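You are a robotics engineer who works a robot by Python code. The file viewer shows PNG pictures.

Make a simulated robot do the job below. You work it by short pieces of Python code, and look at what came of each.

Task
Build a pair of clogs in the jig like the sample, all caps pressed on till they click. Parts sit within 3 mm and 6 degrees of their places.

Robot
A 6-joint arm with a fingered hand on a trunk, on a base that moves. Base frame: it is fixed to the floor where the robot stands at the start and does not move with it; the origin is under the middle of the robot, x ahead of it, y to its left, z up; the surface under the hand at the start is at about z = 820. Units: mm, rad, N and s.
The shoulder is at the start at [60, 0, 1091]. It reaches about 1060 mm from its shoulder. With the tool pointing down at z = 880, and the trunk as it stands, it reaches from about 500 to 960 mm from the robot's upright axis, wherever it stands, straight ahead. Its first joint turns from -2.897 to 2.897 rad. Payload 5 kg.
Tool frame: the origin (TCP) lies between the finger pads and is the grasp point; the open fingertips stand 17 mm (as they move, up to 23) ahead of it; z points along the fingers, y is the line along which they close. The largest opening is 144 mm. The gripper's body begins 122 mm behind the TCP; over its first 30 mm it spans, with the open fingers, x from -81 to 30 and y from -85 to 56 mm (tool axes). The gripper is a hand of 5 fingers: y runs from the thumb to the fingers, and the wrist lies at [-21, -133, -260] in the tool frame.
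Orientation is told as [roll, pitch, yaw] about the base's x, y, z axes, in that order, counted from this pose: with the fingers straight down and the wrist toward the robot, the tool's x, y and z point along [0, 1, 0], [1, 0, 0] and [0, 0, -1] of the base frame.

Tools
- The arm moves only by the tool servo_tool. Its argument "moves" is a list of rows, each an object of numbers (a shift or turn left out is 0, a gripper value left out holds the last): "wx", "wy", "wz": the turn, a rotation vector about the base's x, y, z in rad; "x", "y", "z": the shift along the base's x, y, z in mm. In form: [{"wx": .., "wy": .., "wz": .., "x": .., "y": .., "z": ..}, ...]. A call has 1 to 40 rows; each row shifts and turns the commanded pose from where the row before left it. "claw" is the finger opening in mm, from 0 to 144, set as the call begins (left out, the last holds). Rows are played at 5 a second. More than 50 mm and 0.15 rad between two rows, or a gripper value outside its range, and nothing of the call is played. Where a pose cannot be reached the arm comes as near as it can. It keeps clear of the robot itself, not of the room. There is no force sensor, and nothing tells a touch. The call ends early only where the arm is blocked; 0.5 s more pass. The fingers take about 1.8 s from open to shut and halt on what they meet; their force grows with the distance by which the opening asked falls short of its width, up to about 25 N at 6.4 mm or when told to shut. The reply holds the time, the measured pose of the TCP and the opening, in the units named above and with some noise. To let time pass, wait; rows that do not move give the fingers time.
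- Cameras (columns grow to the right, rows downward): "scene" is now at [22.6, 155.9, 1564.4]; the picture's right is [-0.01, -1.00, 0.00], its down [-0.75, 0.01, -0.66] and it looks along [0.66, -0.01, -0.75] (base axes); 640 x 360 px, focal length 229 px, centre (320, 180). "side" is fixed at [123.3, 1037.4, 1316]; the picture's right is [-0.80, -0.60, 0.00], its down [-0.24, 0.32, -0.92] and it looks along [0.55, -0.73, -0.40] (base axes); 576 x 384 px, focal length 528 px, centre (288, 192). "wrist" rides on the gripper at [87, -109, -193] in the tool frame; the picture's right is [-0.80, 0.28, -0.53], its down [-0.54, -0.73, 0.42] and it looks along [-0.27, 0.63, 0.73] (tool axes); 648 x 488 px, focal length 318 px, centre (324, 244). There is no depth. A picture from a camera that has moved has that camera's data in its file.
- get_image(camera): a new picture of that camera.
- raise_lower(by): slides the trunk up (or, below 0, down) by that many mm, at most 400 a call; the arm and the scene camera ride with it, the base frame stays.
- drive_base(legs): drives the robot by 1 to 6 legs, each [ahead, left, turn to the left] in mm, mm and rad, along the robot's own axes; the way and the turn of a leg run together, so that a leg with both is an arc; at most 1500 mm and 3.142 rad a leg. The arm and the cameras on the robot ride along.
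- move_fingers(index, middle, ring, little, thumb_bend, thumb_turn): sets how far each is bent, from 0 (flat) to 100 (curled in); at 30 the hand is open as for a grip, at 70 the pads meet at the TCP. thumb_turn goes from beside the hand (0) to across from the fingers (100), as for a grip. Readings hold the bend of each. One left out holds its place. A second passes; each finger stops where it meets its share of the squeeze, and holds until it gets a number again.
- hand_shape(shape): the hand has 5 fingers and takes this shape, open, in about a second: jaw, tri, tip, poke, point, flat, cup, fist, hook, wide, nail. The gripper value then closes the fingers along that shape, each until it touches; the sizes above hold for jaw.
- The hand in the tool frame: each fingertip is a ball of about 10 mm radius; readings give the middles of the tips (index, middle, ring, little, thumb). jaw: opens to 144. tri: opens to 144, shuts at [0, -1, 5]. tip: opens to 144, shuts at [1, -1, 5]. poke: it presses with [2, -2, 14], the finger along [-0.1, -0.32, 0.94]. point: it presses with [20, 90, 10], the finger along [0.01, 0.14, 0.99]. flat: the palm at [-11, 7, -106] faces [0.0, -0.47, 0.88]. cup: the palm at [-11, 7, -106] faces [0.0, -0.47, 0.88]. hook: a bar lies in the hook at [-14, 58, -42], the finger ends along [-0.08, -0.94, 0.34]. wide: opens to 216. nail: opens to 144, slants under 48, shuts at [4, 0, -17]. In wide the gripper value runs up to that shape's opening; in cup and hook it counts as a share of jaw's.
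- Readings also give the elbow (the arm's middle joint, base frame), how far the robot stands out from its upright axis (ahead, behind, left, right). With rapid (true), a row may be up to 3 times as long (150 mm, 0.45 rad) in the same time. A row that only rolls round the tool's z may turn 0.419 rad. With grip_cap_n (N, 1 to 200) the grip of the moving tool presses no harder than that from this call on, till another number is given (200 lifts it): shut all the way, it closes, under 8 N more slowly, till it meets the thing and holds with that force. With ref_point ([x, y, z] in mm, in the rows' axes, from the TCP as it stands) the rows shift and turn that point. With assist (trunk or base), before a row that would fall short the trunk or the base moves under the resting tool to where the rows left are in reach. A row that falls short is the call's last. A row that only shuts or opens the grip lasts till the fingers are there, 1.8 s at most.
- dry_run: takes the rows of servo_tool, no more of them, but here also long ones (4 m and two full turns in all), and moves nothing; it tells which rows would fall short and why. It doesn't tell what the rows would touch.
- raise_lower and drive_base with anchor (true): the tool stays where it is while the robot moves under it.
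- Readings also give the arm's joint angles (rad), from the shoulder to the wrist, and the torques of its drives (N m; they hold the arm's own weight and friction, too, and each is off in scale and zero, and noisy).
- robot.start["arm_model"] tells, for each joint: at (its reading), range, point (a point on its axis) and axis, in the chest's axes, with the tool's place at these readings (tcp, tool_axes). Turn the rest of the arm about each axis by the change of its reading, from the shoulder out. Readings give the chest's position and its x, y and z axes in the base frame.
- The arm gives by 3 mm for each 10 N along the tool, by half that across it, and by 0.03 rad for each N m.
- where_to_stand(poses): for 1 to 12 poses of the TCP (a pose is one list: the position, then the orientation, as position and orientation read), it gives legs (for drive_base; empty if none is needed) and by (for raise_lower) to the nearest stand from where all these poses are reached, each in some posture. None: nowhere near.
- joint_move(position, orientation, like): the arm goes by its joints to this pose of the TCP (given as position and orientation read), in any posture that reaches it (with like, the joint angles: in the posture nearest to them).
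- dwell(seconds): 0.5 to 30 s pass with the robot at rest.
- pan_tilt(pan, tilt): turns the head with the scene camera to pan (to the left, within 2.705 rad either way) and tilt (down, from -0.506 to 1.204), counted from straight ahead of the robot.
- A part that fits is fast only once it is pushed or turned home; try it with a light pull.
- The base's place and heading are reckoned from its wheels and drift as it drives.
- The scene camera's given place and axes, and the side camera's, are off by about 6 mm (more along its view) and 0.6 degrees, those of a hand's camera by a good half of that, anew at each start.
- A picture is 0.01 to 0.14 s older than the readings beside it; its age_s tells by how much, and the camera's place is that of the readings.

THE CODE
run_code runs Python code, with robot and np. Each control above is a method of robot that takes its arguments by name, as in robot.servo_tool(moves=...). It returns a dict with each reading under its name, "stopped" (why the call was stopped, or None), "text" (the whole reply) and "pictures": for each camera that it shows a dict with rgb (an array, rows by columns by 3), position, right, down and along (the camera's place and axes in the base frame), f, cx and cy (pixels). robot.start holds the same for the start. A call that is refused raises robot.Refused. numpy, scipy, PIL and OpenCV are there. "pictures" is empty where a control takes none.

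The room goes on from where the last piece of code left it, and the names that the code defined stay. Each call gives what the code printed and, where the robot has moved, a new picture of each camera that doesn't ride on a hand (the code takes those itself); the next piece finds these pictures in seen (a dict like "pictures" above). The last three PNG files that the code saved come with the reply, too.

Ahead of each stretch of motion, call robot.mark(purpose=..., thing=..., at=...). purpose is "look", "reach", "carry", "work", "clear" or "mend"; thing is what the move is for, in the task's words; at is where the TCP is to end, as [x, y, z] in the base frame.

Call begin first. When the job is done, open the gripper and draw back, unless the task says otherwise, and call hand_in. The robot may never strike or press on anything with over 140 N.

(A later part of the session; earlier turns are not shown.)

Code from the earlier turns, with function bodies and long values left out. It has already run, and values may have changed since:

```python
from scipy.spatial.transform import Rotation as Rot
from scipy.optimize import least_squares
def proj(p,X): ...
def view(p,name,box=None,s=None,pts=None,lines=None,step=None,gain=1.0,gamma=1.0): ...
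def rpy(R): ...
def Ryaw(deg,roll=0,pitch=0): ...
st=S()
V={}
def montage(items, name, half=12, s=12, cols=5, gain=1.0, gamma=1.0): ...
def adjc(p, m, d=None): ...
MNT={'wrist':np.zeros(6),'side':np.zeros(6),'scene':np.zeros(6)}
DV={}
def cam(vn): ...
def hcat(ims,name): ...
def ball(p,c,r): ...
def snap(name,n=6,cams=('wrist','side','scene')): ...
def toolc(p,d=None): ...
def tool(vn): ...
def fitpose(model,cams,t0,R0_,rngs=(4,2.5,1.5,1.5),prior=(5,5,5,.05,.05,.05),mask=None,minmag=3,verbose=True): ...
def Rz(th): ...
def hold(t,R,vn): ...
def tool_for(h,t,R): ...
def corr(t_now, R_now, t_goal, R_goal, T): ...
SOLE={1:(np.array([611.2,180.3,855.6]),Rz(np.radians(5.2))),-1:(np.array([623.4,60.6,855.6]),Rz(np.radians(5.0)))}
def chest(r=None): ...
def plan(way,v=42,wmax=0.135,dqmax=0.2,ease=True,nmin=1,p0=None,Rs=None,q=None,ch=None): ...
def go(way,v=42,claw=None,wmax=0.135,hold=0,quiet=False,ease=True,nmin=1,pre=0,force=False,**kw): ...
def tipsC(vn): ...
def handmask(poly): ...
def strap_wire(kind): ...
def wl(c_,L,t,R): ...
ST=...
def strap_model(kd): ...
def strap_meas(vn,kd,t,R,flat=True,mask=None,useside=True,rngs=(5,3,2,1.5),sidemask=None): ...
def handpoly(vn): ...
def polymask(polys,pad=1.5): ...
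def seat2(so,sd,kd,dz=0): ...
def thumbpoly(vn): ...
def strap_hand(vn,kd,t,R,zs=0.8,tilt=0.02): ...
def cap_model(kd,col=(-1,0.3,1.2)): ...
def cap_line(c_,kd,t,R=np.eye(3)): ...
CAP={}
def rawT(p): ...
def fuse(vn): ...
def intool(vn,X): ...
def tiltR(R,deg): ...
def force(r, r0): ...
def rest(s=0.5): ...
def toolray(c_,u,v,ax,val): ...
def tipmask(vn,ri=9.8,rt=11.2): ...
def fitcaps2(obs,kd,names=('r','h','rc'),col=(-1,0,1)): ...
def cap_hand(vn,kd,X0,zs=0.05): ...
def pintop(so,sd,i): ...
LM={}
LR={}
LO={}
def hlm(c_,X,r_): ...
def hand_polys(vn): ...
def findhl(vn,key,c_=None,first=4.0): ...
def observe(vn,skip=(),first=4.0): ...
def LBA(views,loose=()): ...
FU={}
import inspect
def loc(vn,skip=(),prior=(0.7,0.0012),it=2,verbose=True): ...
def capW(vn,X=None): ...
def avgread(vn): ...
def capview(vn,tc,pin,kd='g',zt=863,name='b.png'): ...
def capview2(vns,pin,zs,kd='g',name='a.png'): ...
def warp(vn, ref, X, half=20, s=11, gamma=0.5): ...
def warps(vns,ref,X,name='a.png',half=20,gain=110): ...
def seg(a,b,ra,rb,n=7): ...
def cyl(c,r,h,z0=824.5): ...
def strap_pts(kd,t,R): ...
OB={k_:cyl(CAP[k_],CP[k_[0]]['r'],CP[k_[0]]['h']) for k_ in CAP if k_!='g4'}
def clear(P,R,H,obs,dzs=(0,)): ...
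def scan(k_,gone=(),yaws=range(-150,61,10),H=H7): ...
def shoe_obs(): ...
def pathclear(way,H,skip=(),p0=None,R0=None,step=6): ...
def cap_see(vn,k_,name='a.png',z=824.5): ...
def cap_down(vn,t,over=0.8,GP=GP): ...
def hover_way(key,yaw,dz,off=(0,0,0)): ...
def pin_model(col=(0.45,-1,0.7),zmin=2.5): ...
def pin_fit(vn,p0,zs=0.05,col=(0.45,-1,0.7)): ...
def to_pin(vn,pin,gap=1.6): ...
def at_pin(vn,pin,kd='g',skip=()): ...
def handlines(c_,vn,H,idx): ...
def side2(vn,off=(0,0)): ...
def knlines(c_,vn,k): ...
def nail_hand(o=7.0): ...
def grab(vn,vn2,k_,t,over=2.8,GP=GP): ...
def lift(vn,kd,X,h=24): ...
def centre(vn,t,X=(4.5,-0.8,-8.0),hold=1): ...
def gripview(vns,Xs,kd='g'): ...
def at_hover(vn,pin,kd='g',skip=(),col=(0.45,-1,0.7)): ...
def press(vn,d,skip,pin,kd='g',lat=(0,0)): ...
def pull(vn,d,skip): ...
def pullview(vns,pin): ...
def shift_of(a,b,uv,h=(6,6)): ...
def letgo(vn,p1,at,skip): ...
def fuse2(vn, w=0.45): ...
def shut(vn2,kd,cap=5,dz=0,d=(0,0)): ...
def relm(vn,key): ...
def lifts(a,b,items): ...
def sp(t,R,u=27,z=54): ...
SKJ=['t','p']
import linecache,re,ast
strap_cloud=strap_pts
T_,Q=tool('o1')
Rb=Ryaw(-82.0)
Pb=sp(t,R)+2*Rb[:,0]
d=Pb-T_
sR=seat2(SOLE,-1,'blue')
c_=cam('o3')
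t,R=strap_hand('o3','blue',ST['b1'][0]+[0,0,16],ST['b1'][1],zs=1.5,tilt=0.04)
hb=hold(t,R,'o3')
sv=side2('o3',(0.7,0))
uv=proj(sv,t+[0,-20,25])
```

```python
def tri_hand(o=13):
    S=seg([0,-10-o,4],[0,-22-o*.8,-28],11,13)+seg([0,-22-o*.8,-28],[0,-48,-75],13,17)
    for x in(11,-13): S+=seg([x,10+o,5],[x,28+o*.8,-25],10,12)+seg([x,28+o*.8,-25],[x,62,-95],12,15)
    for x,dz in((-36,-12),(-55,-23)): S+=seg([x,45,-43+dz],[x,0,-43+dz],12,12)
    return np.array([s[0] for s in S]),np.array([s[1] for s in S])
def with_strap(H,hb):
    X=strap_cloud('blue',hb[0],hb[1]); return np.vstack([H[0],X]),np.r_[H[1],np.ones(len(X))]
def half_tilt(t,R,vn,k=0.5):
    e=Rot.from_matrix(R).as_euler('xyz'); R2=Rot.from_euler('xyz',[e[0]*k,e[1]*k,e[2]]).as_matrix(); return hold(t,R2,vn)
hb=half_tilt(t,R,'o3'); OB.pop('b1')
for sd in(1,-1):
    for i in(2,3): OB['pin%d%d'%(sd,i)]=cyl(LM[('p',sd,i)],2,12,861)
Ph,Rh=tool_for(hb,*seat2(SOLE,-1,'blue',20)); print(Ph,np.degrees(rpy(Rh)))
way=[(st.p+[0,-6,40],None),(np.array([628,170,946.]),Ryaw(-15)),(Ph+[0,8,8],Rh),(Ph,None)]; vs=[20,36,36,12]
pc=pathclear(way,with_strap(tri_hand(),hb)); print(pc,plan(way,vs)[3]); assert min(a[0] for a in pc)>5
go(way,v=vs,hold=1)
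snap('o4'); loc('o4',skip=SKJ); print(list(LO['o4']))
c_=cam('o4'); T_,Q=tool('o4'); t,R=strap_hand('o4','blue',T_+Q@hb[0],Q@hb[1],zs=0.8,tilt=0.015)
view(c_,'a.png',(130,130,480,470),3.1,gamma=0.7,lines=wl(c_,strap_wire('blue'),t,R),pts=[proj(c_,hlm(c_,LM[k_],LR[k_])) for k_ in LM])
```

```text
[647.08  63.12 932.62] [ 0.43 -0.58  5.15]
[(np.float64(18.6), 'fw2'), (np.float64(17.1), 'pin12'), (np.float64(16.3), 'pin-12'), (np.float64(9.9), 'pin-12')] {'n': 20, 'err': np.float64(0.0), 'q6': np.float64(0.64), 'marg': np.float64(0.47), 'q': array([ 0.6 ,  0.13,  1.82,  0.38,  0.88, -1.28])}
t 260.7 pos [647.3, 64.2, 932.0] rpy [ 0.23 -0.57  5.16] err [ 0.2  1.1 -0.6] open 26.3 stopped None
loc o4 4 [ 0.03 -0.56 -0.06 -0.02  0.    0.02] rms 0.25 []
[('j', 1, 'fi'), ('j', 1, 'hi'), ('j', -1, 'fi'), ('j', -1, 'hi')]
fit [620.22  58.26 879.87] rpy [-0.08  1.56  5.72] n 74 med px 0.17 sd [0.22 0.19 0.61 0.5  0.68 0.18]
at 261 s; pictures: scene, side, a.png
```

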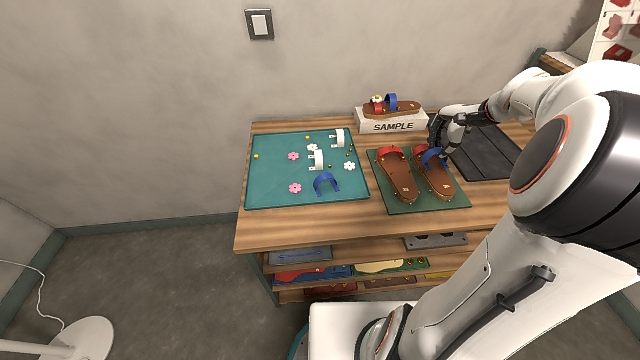

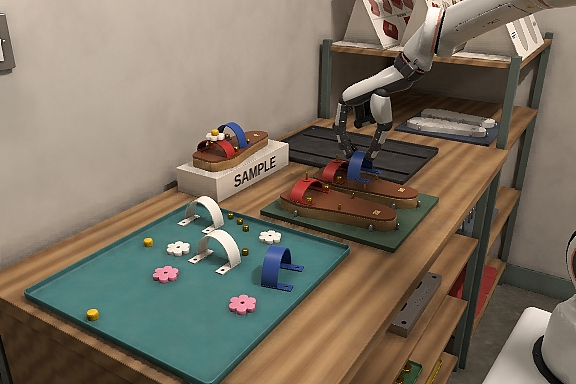

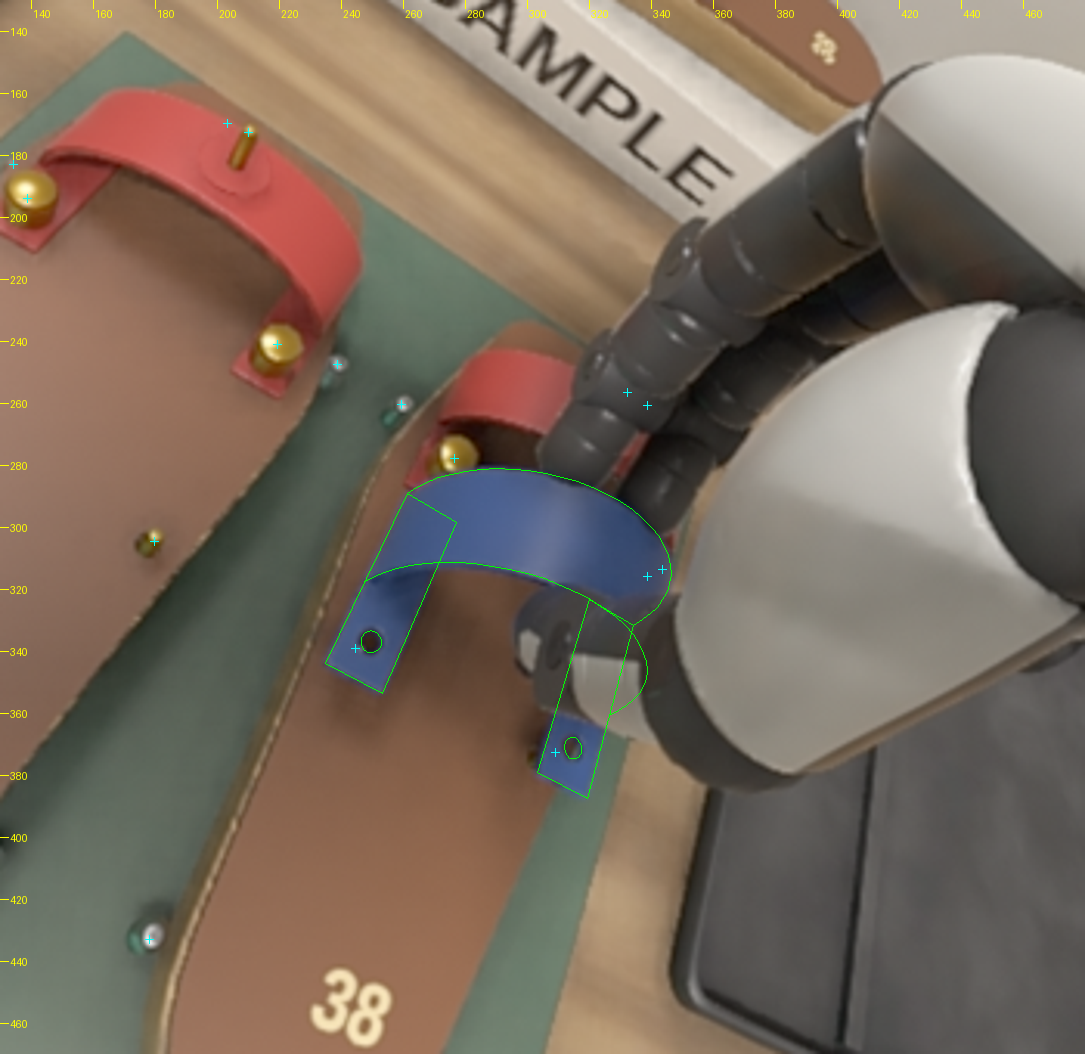

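```python
def heel_fit(views,keys,wj=1.0,zfree=False):
    for v in views: 
        observe(v,skip=['t']+[k_ for k_ in LM if k_[0]=='p' and k_ not in keys],first=4.0)
    keys=[k_ for k_ in keys if any(k_ in LO[v] for v in views)]; X0=np.array([LM[k_] for k_ in keys]); n=2*len(keys)
    def res(x,show=False):
        X=dict(LM); r=[x[:n]/2.0]
        for i,k_ in enumerate(keys): X[k_]=X0[i]+np.r_[x[2*i:2*i+2],0]
        for j,v in enumerate(views):
            d=x[n+6*j:n+6*j+6]; c_=adjc(V[v],MNT['wrist'],d); e=d-FU[v]; r+=[e[:3]/0.8,e[3:]/0.0012]
            for k_,q in LO[v].items():
                if k_[0]=='p' and k_ not in keys: continue
                ee=proj(c_,hlm(c_,X[k_],LR[k_]))-q; r.append(ee/(0.14+0.06*LR[k_]))
                if show and k_ in keys: print(v,k_,np.round(ee,1),end=';')
        for sd in(1,-1):
            if ('p',sd,2) in keys and ('p',sd,3) in keys: r.append([(np.linalg.norm(X[('p',sd,2)]-X[('p',sd,3)])-62.6)/0.1])
        return np.concatenate(r)
    s=least_squares(res,np.r_[np.zeros(n),np.concatenate([DV[v] for v in views])],loss='soft_l1',x_scale='jac'); res(s.x,True); print()
    sd_=np.sqrt(np.diag(np.linalg.pinv(s.jac.T@s.jac)))
    out={k_:X0[i]+np.r_[s.x[2*i:2*i+2],0] for i,k_ in enumerate(keys)}
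    for i,k_ in enumerate(keys): print(k_,out[k_],'moved',s.x[2*i:2*i+2],'sd',sd_[2*i:2*i+2])
    for j,v in enumerate(views): DV[v]=s.x[n+6*j:n+6*j+6]
    return out
HK=[('p',sd,i) for sd in(1,-1) for i in(2,3)]
hp=heel_fit(['n9','o0','o1','o2','o3','o4'],HK)
montage([(V[v],proj(cam(v),hlm(cam(v),hp[k_],2.)),v+str(k_[1:]),[LO[v][k_]] if k_ in LO[v] else None,[cap_line(cam(v),'pin',hp[k_]-[0,0,8])]) for v in('n9','o0','o1','o2','o3','o4') for k_ in HK if k_ in hp and 14<proj(cam(v),hp[k_]).min() and proj(cam(v),hp[k_])[1]<474],'a.png',half=10,s=10,cols=7,gamma=0.7)
```

```text
n9 ('p', -1, 2) [-0.1 -0. ];o1 ('p', 1, 2) [ 0.  -0.3];o2 ('p', -1, 3) [0.2 0. ];o3 ('p', -1, 2) [0.1 0.3];o3 ('p', -1, 3) [-0.1 -0.2];o4 ('p', 1, 2) [-0.2 -0. ];o4 ('p', 1, 3) [0.1 0.1];
('p', 1, 2) [608.01 209.57 870.92] moved [1.75 0.79] sd [0.26 0.24]
('p', 1, 3) [613.   147.19 870.88] moved [0.98 0.74] sd [0.27 0.24]
('p', -1, 2) [617.33  90.34 870.92] moved [0.26 0.16] sd [0.42 0.28]
('p', -1, 3) [622.86  27.99 871.01] moved [-0.76  0.8 ] sd [0.42 0.28]
at 261 s; pictures: a.png
```

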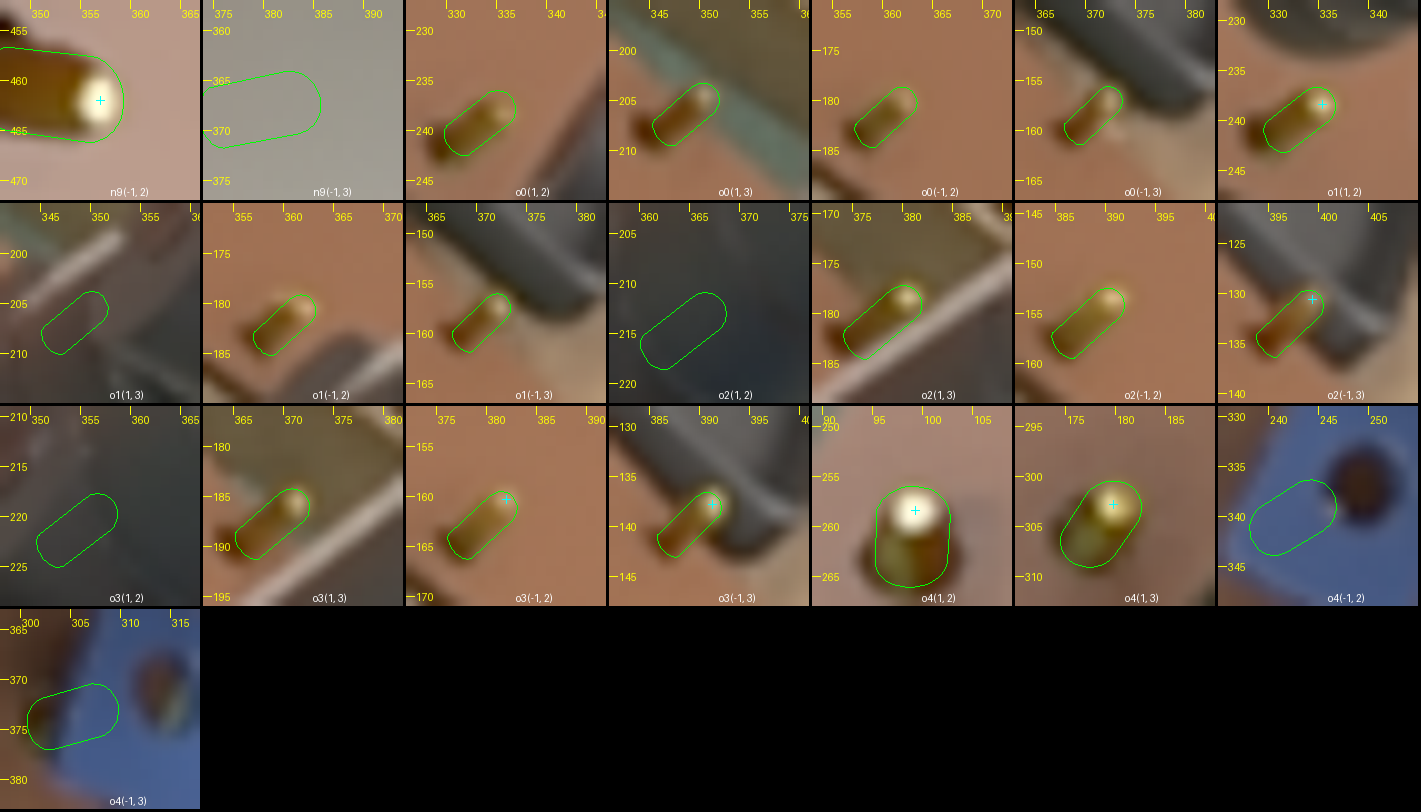

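```python
LM.update(hp)
def heel_seat(sd,dz=0):
    a,b=LM[('p',sd,2)],LM[('p',sd,3)]; return np.r_[(a[:2]+b[:2])/2,861.0+dz],Rz(np.arctan2(b[0]-a[0],a[1]-b[1]))
T_,Q=tool('o4'); t,R=strap_hand('o4','blue',T_+Q@hb[0],Q@hb[1],zs=0.8,tilt=0.015)
hb=half_tilt(t,R,'o4',0.6); t,R=T_+Q@hb[0],Q@hb[1]
P,Rr=corr(t,R,*heel_seat(-1,13.9),T_); print(P-st.p,np.degrees(rpy(Rr)))
go([(P,Rr)],v=4,hold=1)
def at_seat(vn,sd,skip):
    snap(vn); loc(vn,skip=skip); c_=cam(vn); T_,Q=tool(vn); t,R=strap_hand(vn,'blue',T_+Q@hb[0],Q@hb[1],zs=0.5,tilt=0.01); ts,Rs=heel_seat(sd)
    hs=[t+R@[0,s_*31.3,0] for s_ in(1,-1)]; print('holes-pins',[np.round(h-LM[('p',sd,i)]-[0,0,2],2) for h,i in zip(hs,(2,3))])
    ims=[]
    for i in(2,3):
        X=LM[('p',sd,i)]; uv=proj(c_,X); ims.append(view(c_,None,(uv[0]-12,uv[1]-12,uv[0]+12,uv[1]+12),18,gamma=0.55,lines=wl(c_,strap_wire('blue'),t,R)+[ball(c_,X,2.0)]))
    ims.append(view(c_,None,(200,200,420,420),2,gamma=0.7)); hcat(ims,'a.png'); return t,R
SKR=['t',('p',1,0),('p',1,1)]+[('p',-1,i) for i in range(4)]
t,R=at_seat('o5',-1,SKR)
```

```text
fit [620.14  58.3  880.02] rpy [-0.07  1.56  5.73] n 74 med px 0.17 sd [0.22 0.19 0.61 0.5  0.68 0.18]
[-0.82  0.44 -4.66] [ 0.48 -1.51  4.49]
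t 261.5 pos [645.9, 64.0, 926.9] rpy [ 0.17 -1.55  4.64] err [-0.4  0.4 -1.1] open 26.3 stopped None
loc o5 6 [-0.15 -0.37  0.61 -0.02  0.02  0.02] rms 0.21 []
fit [619.67  59.27 874.99] rpy [0.32 0.67 5.14] n 66 med px 0.19 sd [0.17 0.14 0.42 0.43 0.66 0.19]
holes-pins [array([-0.46,  0.11,  2.24]), array([-0.39,  0.11,  1.8 ])]
at 262 s; pictures: scene, side, a.png
```

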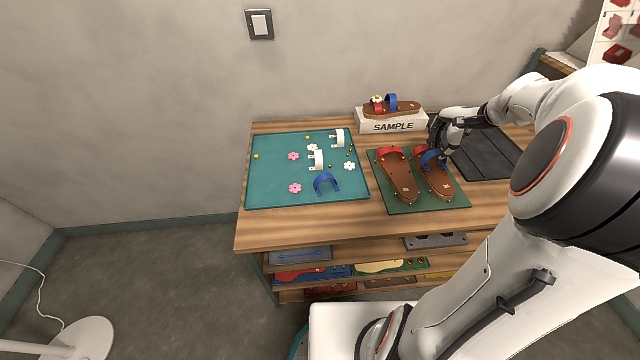

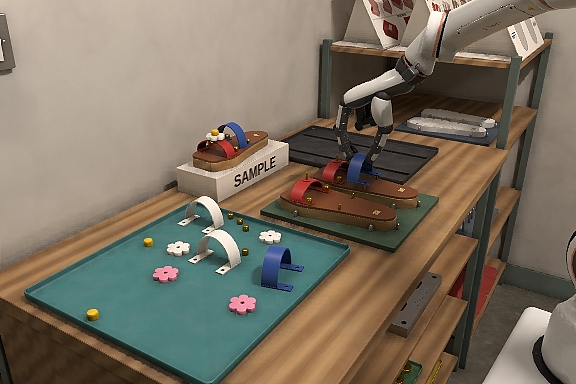

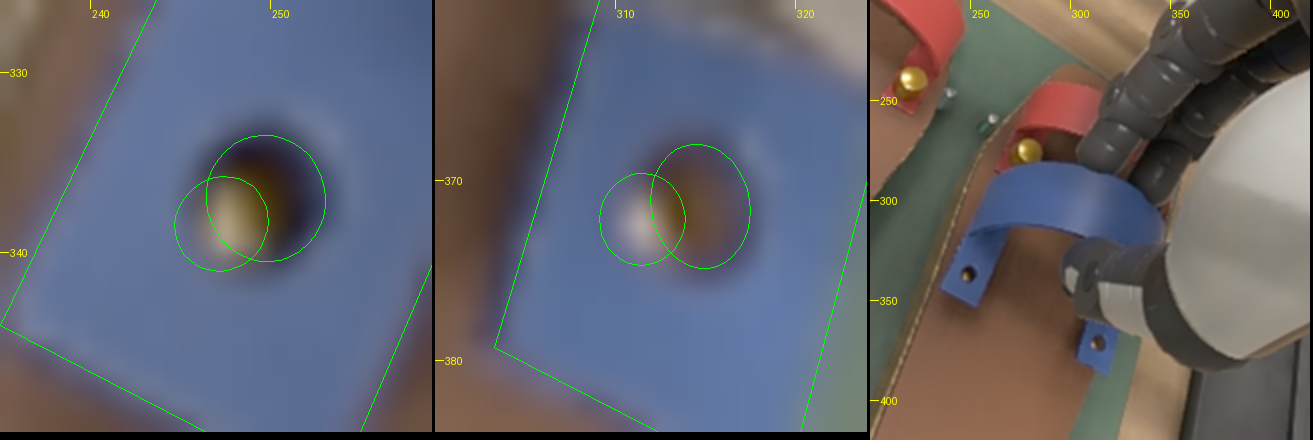

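```python
r0=st.last
r=go([(st.p+[0.35,-0.1,-1.5],None),(st.p+[0.35,-0.1,-13.7],None)],v=[1.5,3.2],ease=False,hold=1); print(force(r,r0))
t,R=at_seat('o6',-1,SKR)
```

```text
t 262.8 pos [648.0, 63.4, 915.2] rpy [ 0.17 -1.55  4.64] err [ 1.4 -0.1  0.9] open 26.3 stopped None
(array([-1.52,  0.08,  2.78]), 2.250214578996728)
loc o6 6 [-0.05 -0.09  0.18 -0.    0.01  0.01] rms 0.21 []
fit [620.35  59.3  863.  ] rpy [-0.22  0.02  4.69] n 68 med px 0.27 sd [0.28 0.15 0.5  0.4  0.42 0.25]
holes-pins [array([  0.46,   0.16, -10.04]), array([ 0.04,  0.12, -9.89])]
at 263 s; pictures: scene, side, a.png
```

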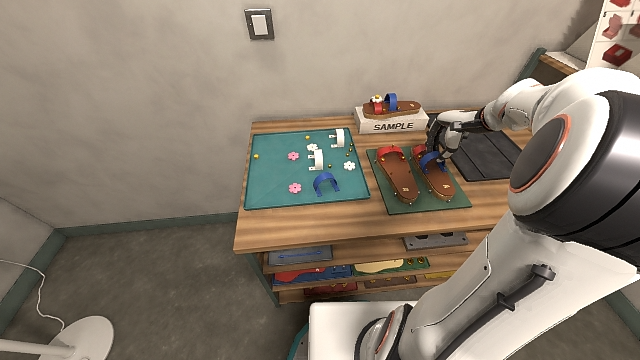

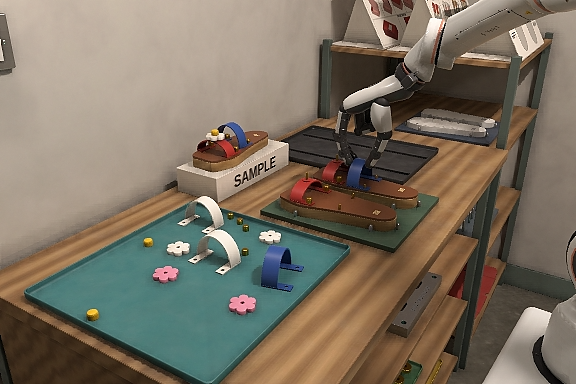

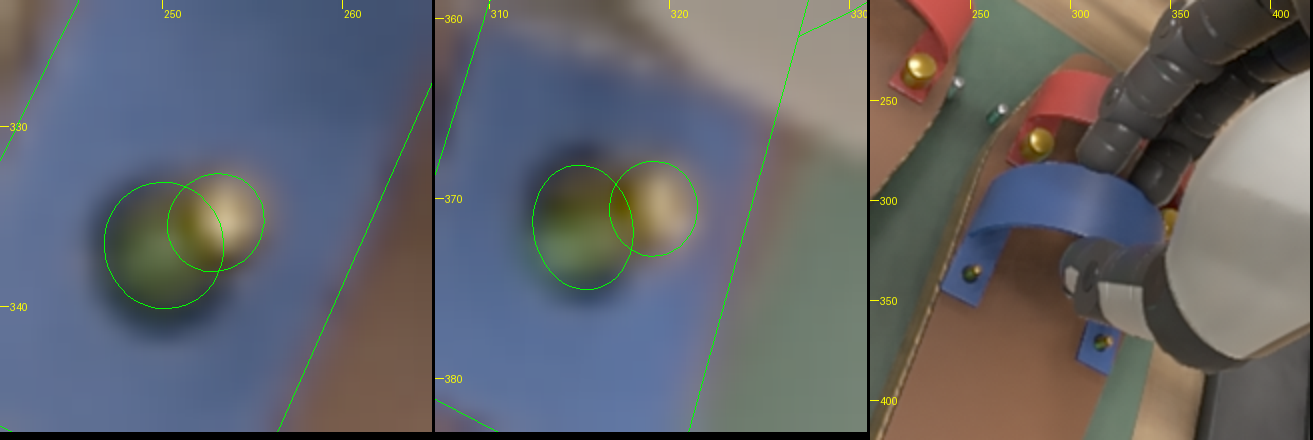

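```python
OB['blue-1']=strap_cloud('blue',*heel_seat(-1))
t2,R2=fitpose(strap_model('blue'),[cam('o1')],*ST['b2'],mask=polymask(hand_polys('o1'),2),prior=(4,4,0.3,1e-4,1e-4,.08),rngs=(5,3,2,1.5),minmag=4); ST['b2']=(t2,R2)
sv=side2('o6',(0.5,0)); uv=proj(sv,t2+[20,0,25]); view(sv,'b.png',(uv[0]-45,uv[1]-35,uv[0]+45,uv[1]+35),8,lines=wl(sv,strap_wire('blue'),t2,R2))
th=np.degrees(np.arctan2(R2[1,0],R2[0,0])); Rb=Ryaw(th); Pb=sp(t2,R2)+2*Rb[:,0]; print(th,Pb)
way=[(st.p+[0,0,26],None),(st.p+[-6,35,38],None),(np.r_[Pb[:2]+[4,-50],925],Rb),(Pb+[0,0,26],None),(Pb,None)]; vs=[9,25,42,25,9]
pc=pathclear(way,tri_hand(23)); print(pc,plan(way,vs)[3]); assert min(a[0] for a in pc)>4
robot.mark(purpose='clear',thing='blue strap',at=way[0][0].tolist())
r=robot.servo_tool(moves=[dict(x=0.0)],claw=46,grip_cap_n=25); st.last=r; print(r['opening'])
snap('o7'); loc('o7',skip=SKR); T_,Q=tool('o7'); t,R=strap_hand('o7','blue',t-[0,0,1],R,zs=1,tilt=0.01)
robot.mark(purpose='reach',thing='blue strap',at=Pb.tolist())
go(way,v=vs,hold=1)
snap('p0'); fuse2('p0'); c_=cam('p0'); t,R=strap_meas('p0','blue',*ST['b2']); print('tool in strap',R.T@(tool('p0')[0]-t),[np.round(R.T@(f-t),1) for f in tipsC('p0')[[0,1,4]]])
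view(c_,'a.png',(200,170,460,430),4,gamma=0.7,lines=wl(c_,strap_wire('blue'),t,R))
```

```text
fit [568.36 422.58 824.8 ] rpy [-0.    0.   19.44] n 23 med px 0.13 sd [0.12 0.16 0.15 0.   0.   0.28]
19.436650282309852 [593.16 433.45 878.8 ]
[(np.float64(8.3), 'blue-1'), (np.float64(18.7), 'blue-1'), (np.float64(32.6), 'blue-1'), (np.float64(18.5), 'b2'), (np.float64(6.0), 'b2')] {'n': 18, 'err': np.float64(0.0), 'q6': np.float64(0.45), 'marg': np.float64(0.32), 'q': array([-0.21, -0.13,  2.25,  0.1 ,  0.45, -0.42])}
47.1
loc o7 6 [-0.23  0.32 -0.02  0.02  0.02  0.01] rms 0.15 []
fit [620.39  59.08 863.04] rpy [-0.31  0.05  5.02] n 51 med px 0.23 sd [0.34 0.17 0.68 0.47 0.49 0.24]
t 269.2 pos [594.7, 434.3, 880.8] rpy [-0.23 -0.06 19.37] err [1.5 0.9 2. ] open 46.8 stopped None
fit [568.04 422.57 824.3 ] rpy [-0.    0.   19.12] n 54 med px 0.11 sd [0.19 0.07 0.35 0.   0.   0.13]
tool in strap [28.32  2.   54.24] [array([62. , 14.4, 48. ]), array([ 60.7, -10.6,  47.9]), array([-5.6,  1.9, 50.3])]
at 269 s; pictures: scene, side, b.png, a.png
```

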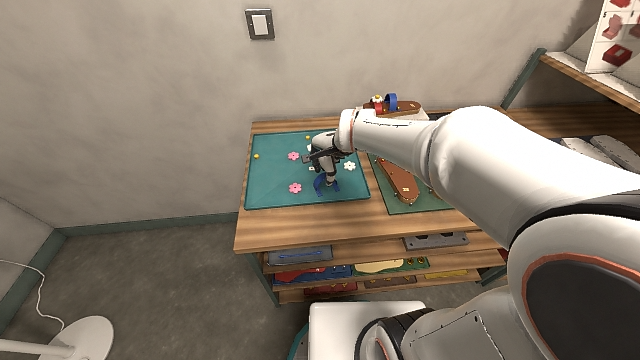

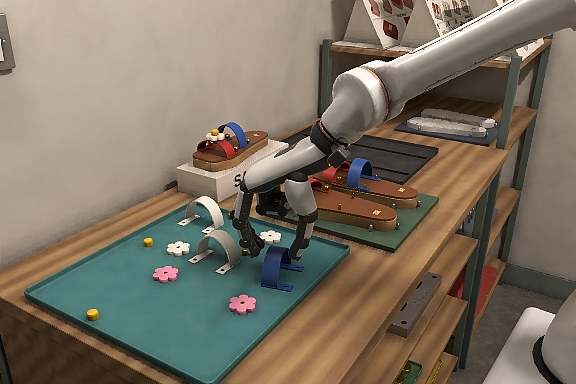

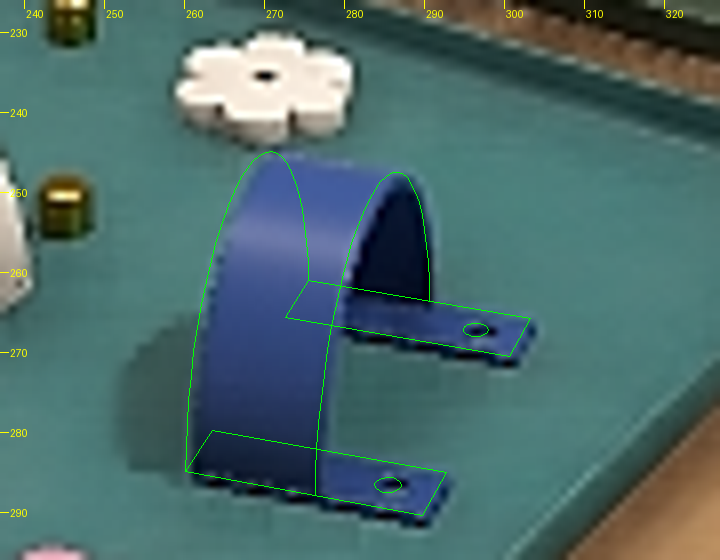

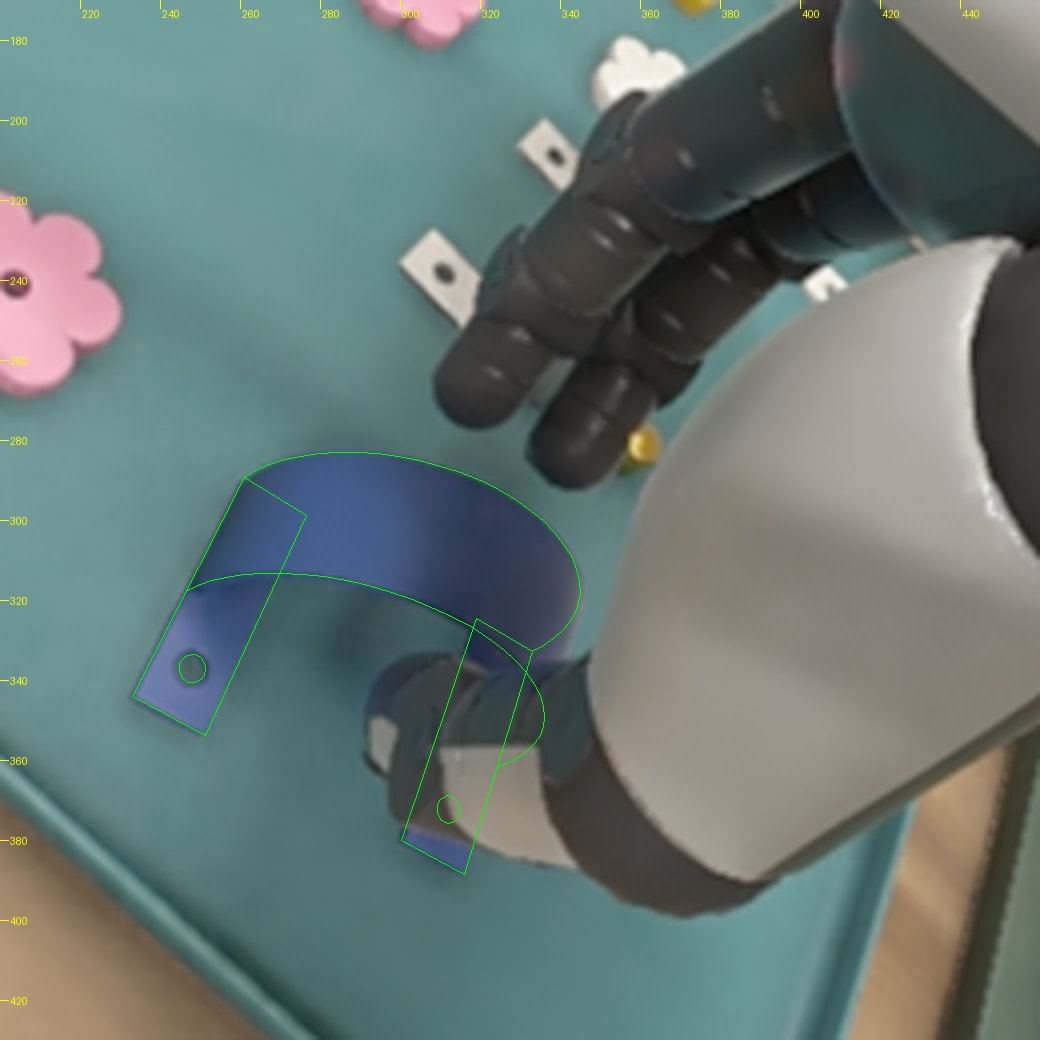

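```python
ST['b2']=(t,R)
r=go([(st.p+R@[-1.0,0,-1.5],None)],claw=8,grip_cap_n=9,hold=3)
robot.mark(purpose='carry',thing='blue strap',at=sp(*heel_seat(1)).tolist())
r=go([(st.p+[0,0,16],None)],v=8,ease=False)
snap('p1'); fuse2('p1'); c_=cam('p1'); t,R=strap_hand('p1','blue',ST['b2'][0]+[0,0,16],ST['b2'][1],zs=1.5,tilt=0.03)
hb=hold(t,R,'p1'); print('held',hb[0],'tips',[np.round(R.T@(f-t),1) for f in tipsC('p1')[[0,1,4]]])
view(c_,'a.png',(200,170,460,430),4,gamma=0.7,lines=wl(c_,strap_wire('blue'),t,R))
```

```text
t 270.5 pos [591.1, 435.4, 877.0] rpy [-0.23 -0.06 19.37] err [-1.1  2.3 -0.3] open 26.8 stopped None
t 271.4 pos [592.0, 432.7, 893.7] rpy [-0.23 -0.06 19.31] err [-0.2 -0.4  0.4] open 26.5 stopped None
fit [564.24 421.   844.71] rpy [-2.27  4.5  17.01] n 75 med px 0.2 sd [0.2  0.09 0.38 0.43 0.57 0.18]
held [ -1.43 -30.65  47.83] tips [array([48.6, 13.5, 46. ]), array([ 48.8, -10.3,  46.8]), array([ 3.6,  0.6, 45.6])]
at 271 s; pictures: scene, side, a.png
```

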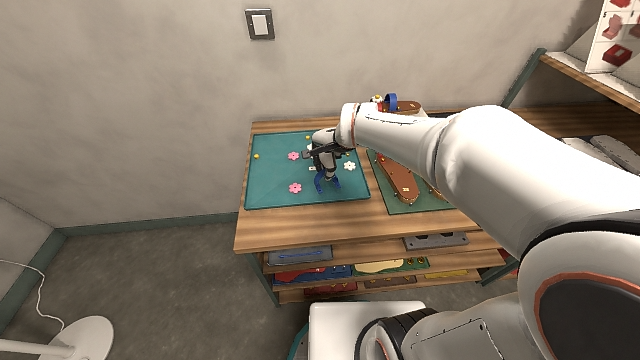

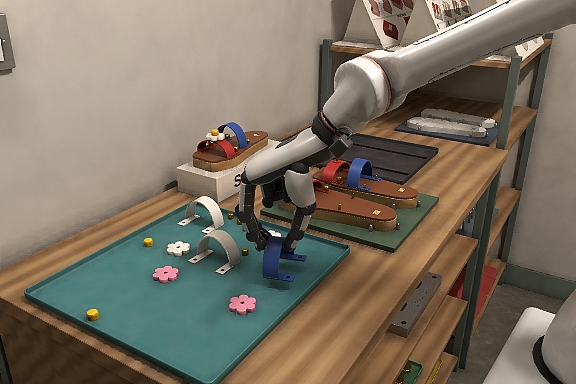

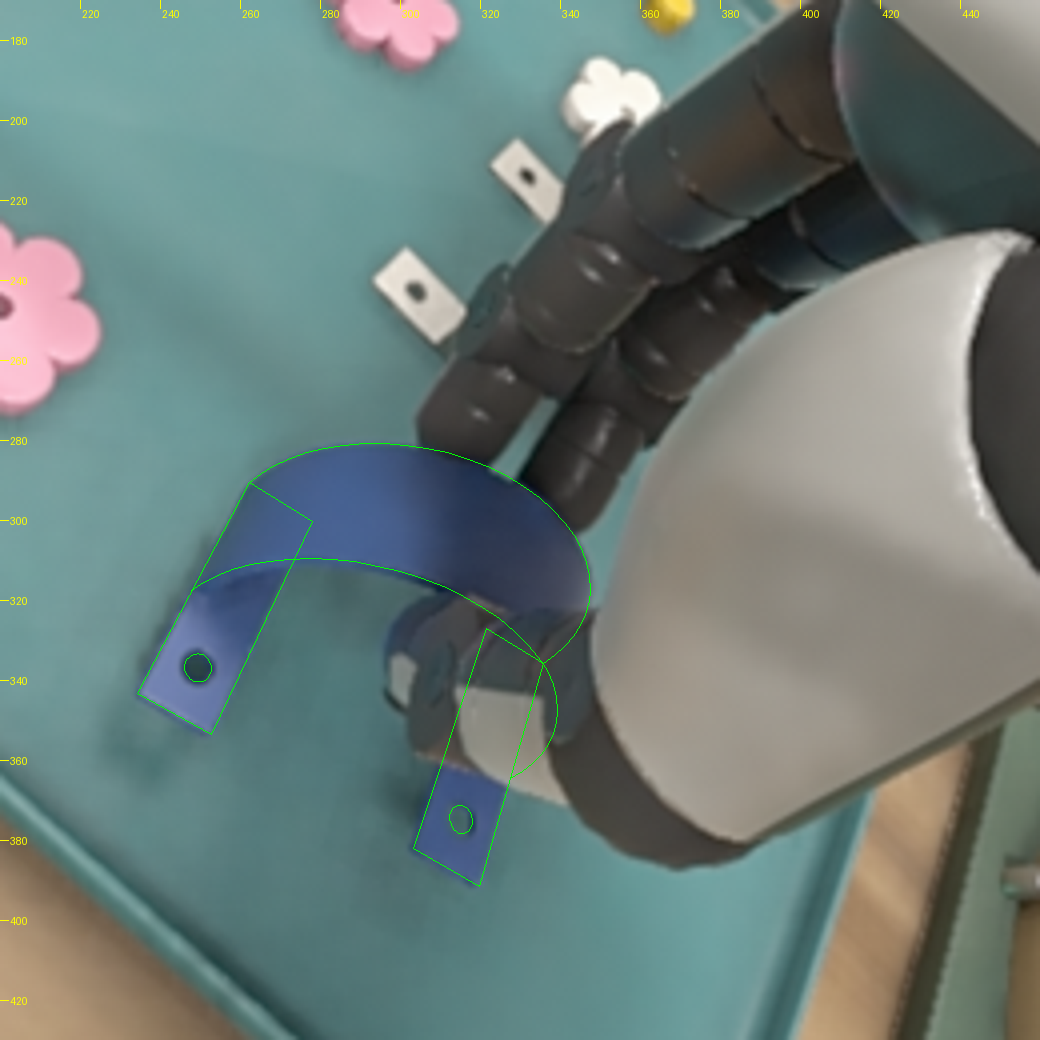

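```python
t,R=strap_hand('p1','blue',t,R,zs=3,tilt=0.06)
sv=side2('p1',(0.9,0)); uv=proj(sv,t+[15,0,25]); view(sv,'b.png',(uv[0]-40,uv[1]-32,uv[0]+40,uv[1]+32),11,lines=wl(sv,strap_wire('blue'),t,R))
hb=half_tilt(t,R,'p1',0.9); OB.pop('b2')
Ph,Rh=tool_for(hb,*heel_seat(1,20.5)); print(Ph,np.degrees(rpy(Rh)))
way=[(st.p+[2,-10,36],None),(Ph+[-6,40,12],Rh),(Ph,None)]; vs=[18,36,14]
pc=pathclear(way,with_strap(tri_hand(),hb)); print(pc,plan(way,vs)[3]); assert min(a[0] for a in pc)>5
go(way,v=vs,hold=1)
SKL=['t',('p',-1,0),('p',-1,1),('p',-1,2),('p',-1,3)]+[('p',1,i) for i in range(4)]
snap('p2'); loc('p2',skip=SKL); print(list(LO['p2']))
c_=cam('p2'); T_,Q=tool('p2'); t,R=strap_hand('p2','blue',T_+Q@hb[0],Q@hb[1],zs=0.8,tilt=0.015)
view(c_,'a.png',(130,130,480,470),3.1,gamma=0.7,lines=wl(c_,strap_wire('blue'),t,R),pts=[proj(c_,hlm(c_,LM[k_],LR[k_])) for k_ in LM])
```

```text
fit [564.22 421.01 844.75] rpy [-2.28  4.49 17.01] n 76 med px 0.2 sd [0.19 0.09 0.36 0.42 0.5  0.18]
[637.38 181.6  931.44] [ 1.64 -4.22  6.7 ]
[(np.float64(39.9), 'fp2'), (np.float64(19.7), 'pin12'), (np.float64(10.8), 'pin12')] {'n': 12, 'err': np.float64(0.0), 'q6': np.float64(0.5), 'marg': np.float64(0.34), 'q': array([ 0.41, -0.06,  2.07,  0.49,  0.7 , -1.16])}
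t 274.3 pos [637.2, 182.7, 930.2] rpy [ 1.49 -4.13  6.59] err [-0.2  1.1 -1.2] open 26.5 stopped None
loc p2 2 [-0.19 -0.5   0.62 -0.02 -0.    0.02] rms 0.28 []
[('j', 1, 'fo'), ('j', 1, 'ho')]
fit [609.71 178.17 882.29] rpy [0.31 0.76 5.1 ] n 76 med px 0.16 sd [0.25 0.14 0.54 0.46 0.46 0.2 ]
at 274 s; pictures: scene, side, b.png, a.png
```

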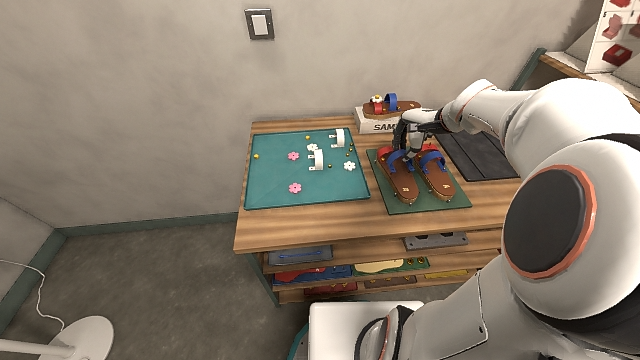

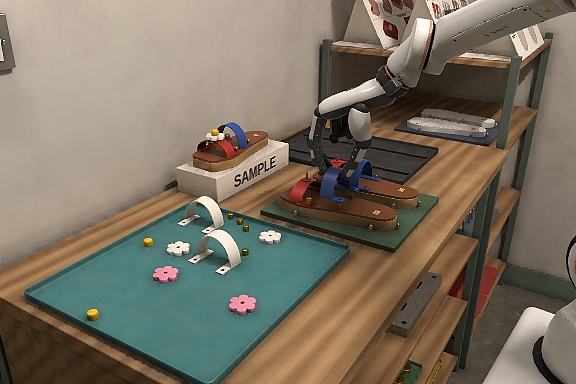

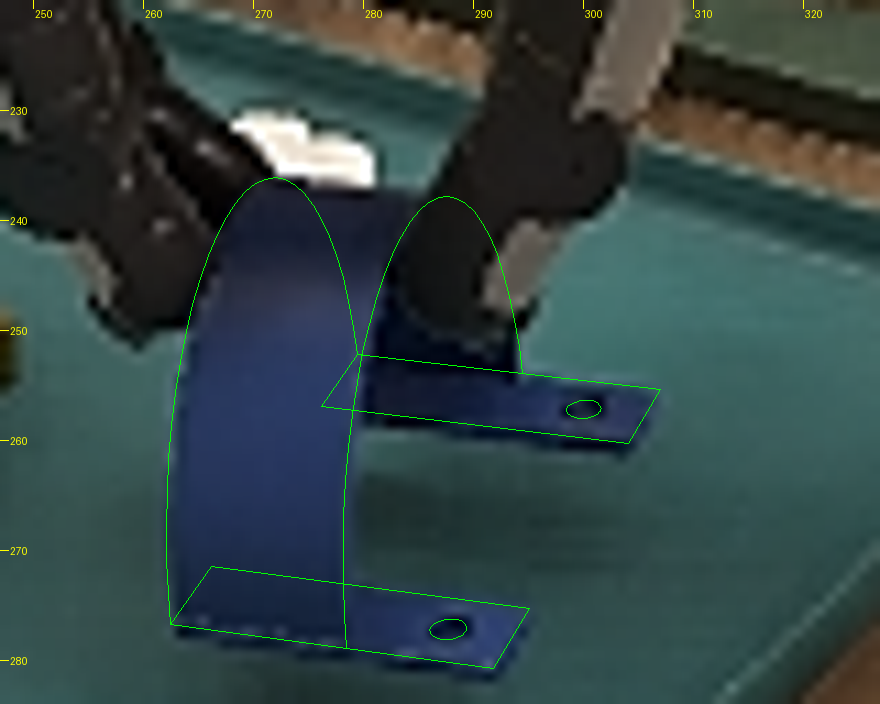

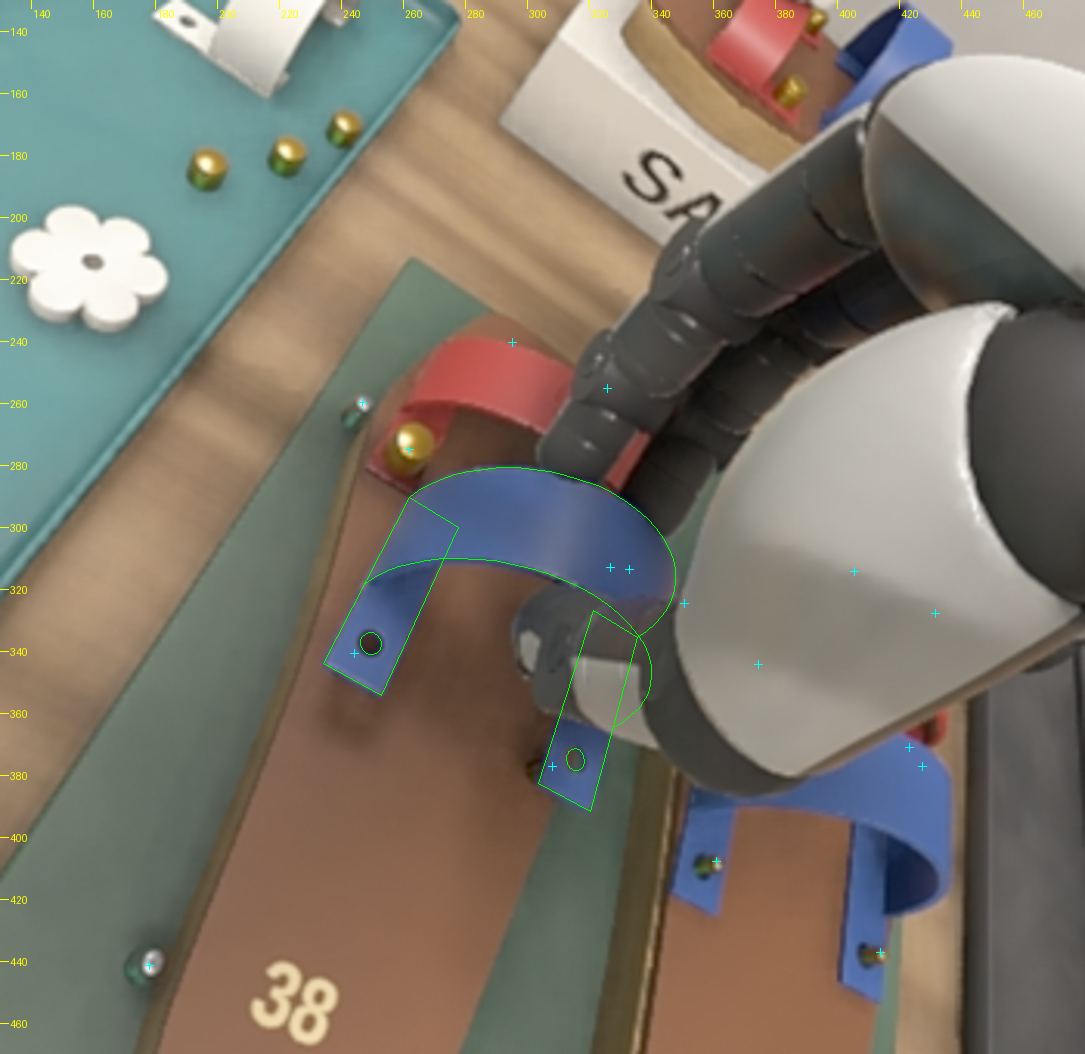

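```python
SKL=['t',('p',-1,0),('p',-1,1),('j',1,'ho')]+[('p',1,i) for i in range(4)]
loc('p2',skip=SKL); print(list(LO['p2'])); LM[('j',1,'ho')][2]=844.22; relm('p2',('j',1,'ho')); SKL.remove(('j',1,'ho'))
T_,Q=tool('p2'); t,R=strap_hand('p2','blue',T_+Q@hb[0],Q@hb[1],zs=0.8,tilt=0.015)
hb=half_tilt(t,R,'p2',0.6); t,R=T_+Q@hb[0],Q@hb[1]
P,Rr=corr(t,R,*heel_seat(1,14.2),T_); print(P-st.p,np.degrees(rpy(Rr)))
go([(P,Rr)],v=4,hold=1)
t,R=at_seat('p3',1,SKL)
```

```text
loc p2 3 [ 0.63 -0.1   0.08 -0.02 -0.02  0.02] rms 0.09 []
[('j', 1, 'fo'), ('p', -1, 2), ('p', -1, 3)]
('j', 1, 'ho') moved [1.04 0.52]
fit [610.58 178.58 881.77] rpy [0.31 0.75 5.1 ] n 76 med px 0.16 sd [0.25 0.14 0.54 0.46 0.46 0.2 ]
[-0.45 -0.32 -6.35] [ 1.43 -4.66  6.19]
t 275.4 pos [638.2, 182.1, 924.1] rpy [ 1.38 -4.64  6.07] err [ 1.3  0.8 -1. ] open 24.8 stopped None
loc p3 4 [ 0.14 -0.33  0.7  -0.03 -0.01  0.03] rms 0.16 []
fit [611.11 177.72 873.93] rpy [ 1.74 -0.86  6.83] n 74 med px 0.19 sd [0.22 0.13 0.41 0.41 0.49 0.23]
holes-pins [array([-0.64, -0.79,  1.96]), array([ 1.84, -0.52,  0.1 ])]
at 275 s; pictures: scene, side, a.png
```

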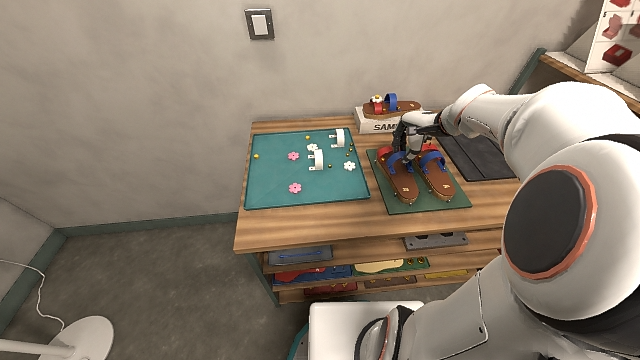

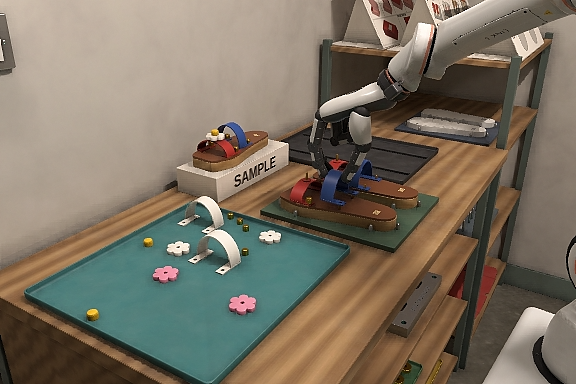

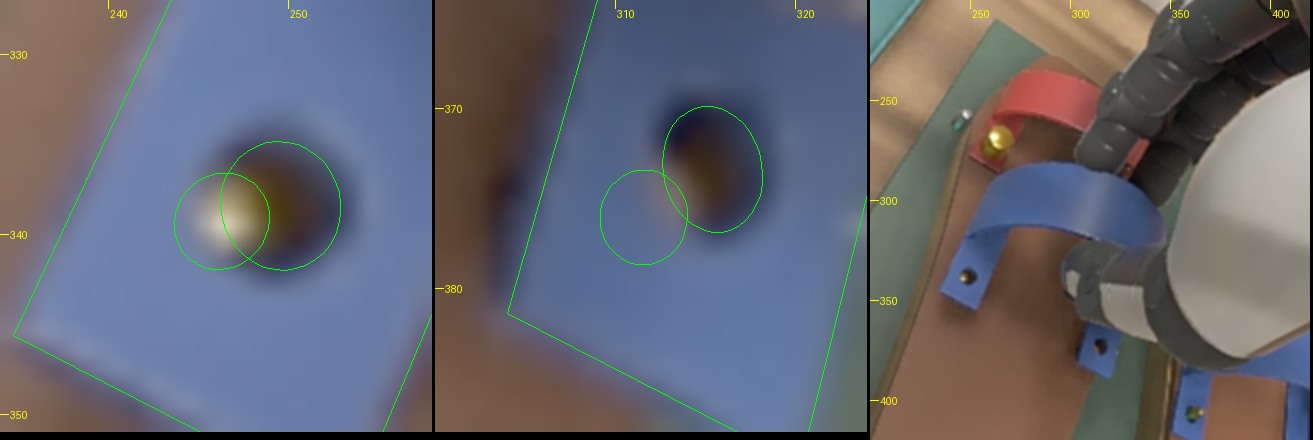

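```python
t,R=strap_hand('p3','blue',t,R,zs=2,tilt=0.04)
print([np.round(R.T@(f-t),1) for f in tipsC('p3')[[0,1,4]]]); print(V['p2']['read']['fingertips'],V['p3']['read']['fingertips'])
hcat([view(cam(v_),None,(225,255,365,400),4.8,gamma=0.7,lines=wl(cam(v_),strap_wire('blue'),t,R) if v_=='p3' else None) for v_ in('p2','p3')],'a.png')
sv=side2('p3',(1.1,0)); uv=proj(sv,t+[15,0,25]); hcat([view(side2(v_,(1.1,0)),None,(uv[0]-30,uv[1]-32,uv[0]+30,uv[1]+32),11,gamma=0.7,lines=wl(sv,strap_wire('blue'),t,R) if v_=='p3' else None) for v_ in('p2','p3')],'b.png')
```

```text
fit [611.18 177.71 873.84] rpy [ 1.7  -1.06  6.82] n 74 med px 0.2 sd [0.21 0.12 0.39 0.39 0.46 0.22]
[array([49.1, 13.9, 45.7]), array([ 49.1, -10.8,  45.9]), array([ 4.6,  0.8, 43.7])]
[[11.6, 22.0, 4.1], [-12.1, 21.4, 4.8], [-36.0, -5.6, -92.9], [-52.8, -6.9, -99.8], [0.5, -23.3, 2.7]] [[12.6, 21.1, 4.9], [-12.1, 21.4, 4.8], [-36.0, -5.6, -92.9], [-52.8, -6.9, -99.8], [-1.0, -23.3, 4.2]]
at 275 s; pictures: a.png, b.png
```

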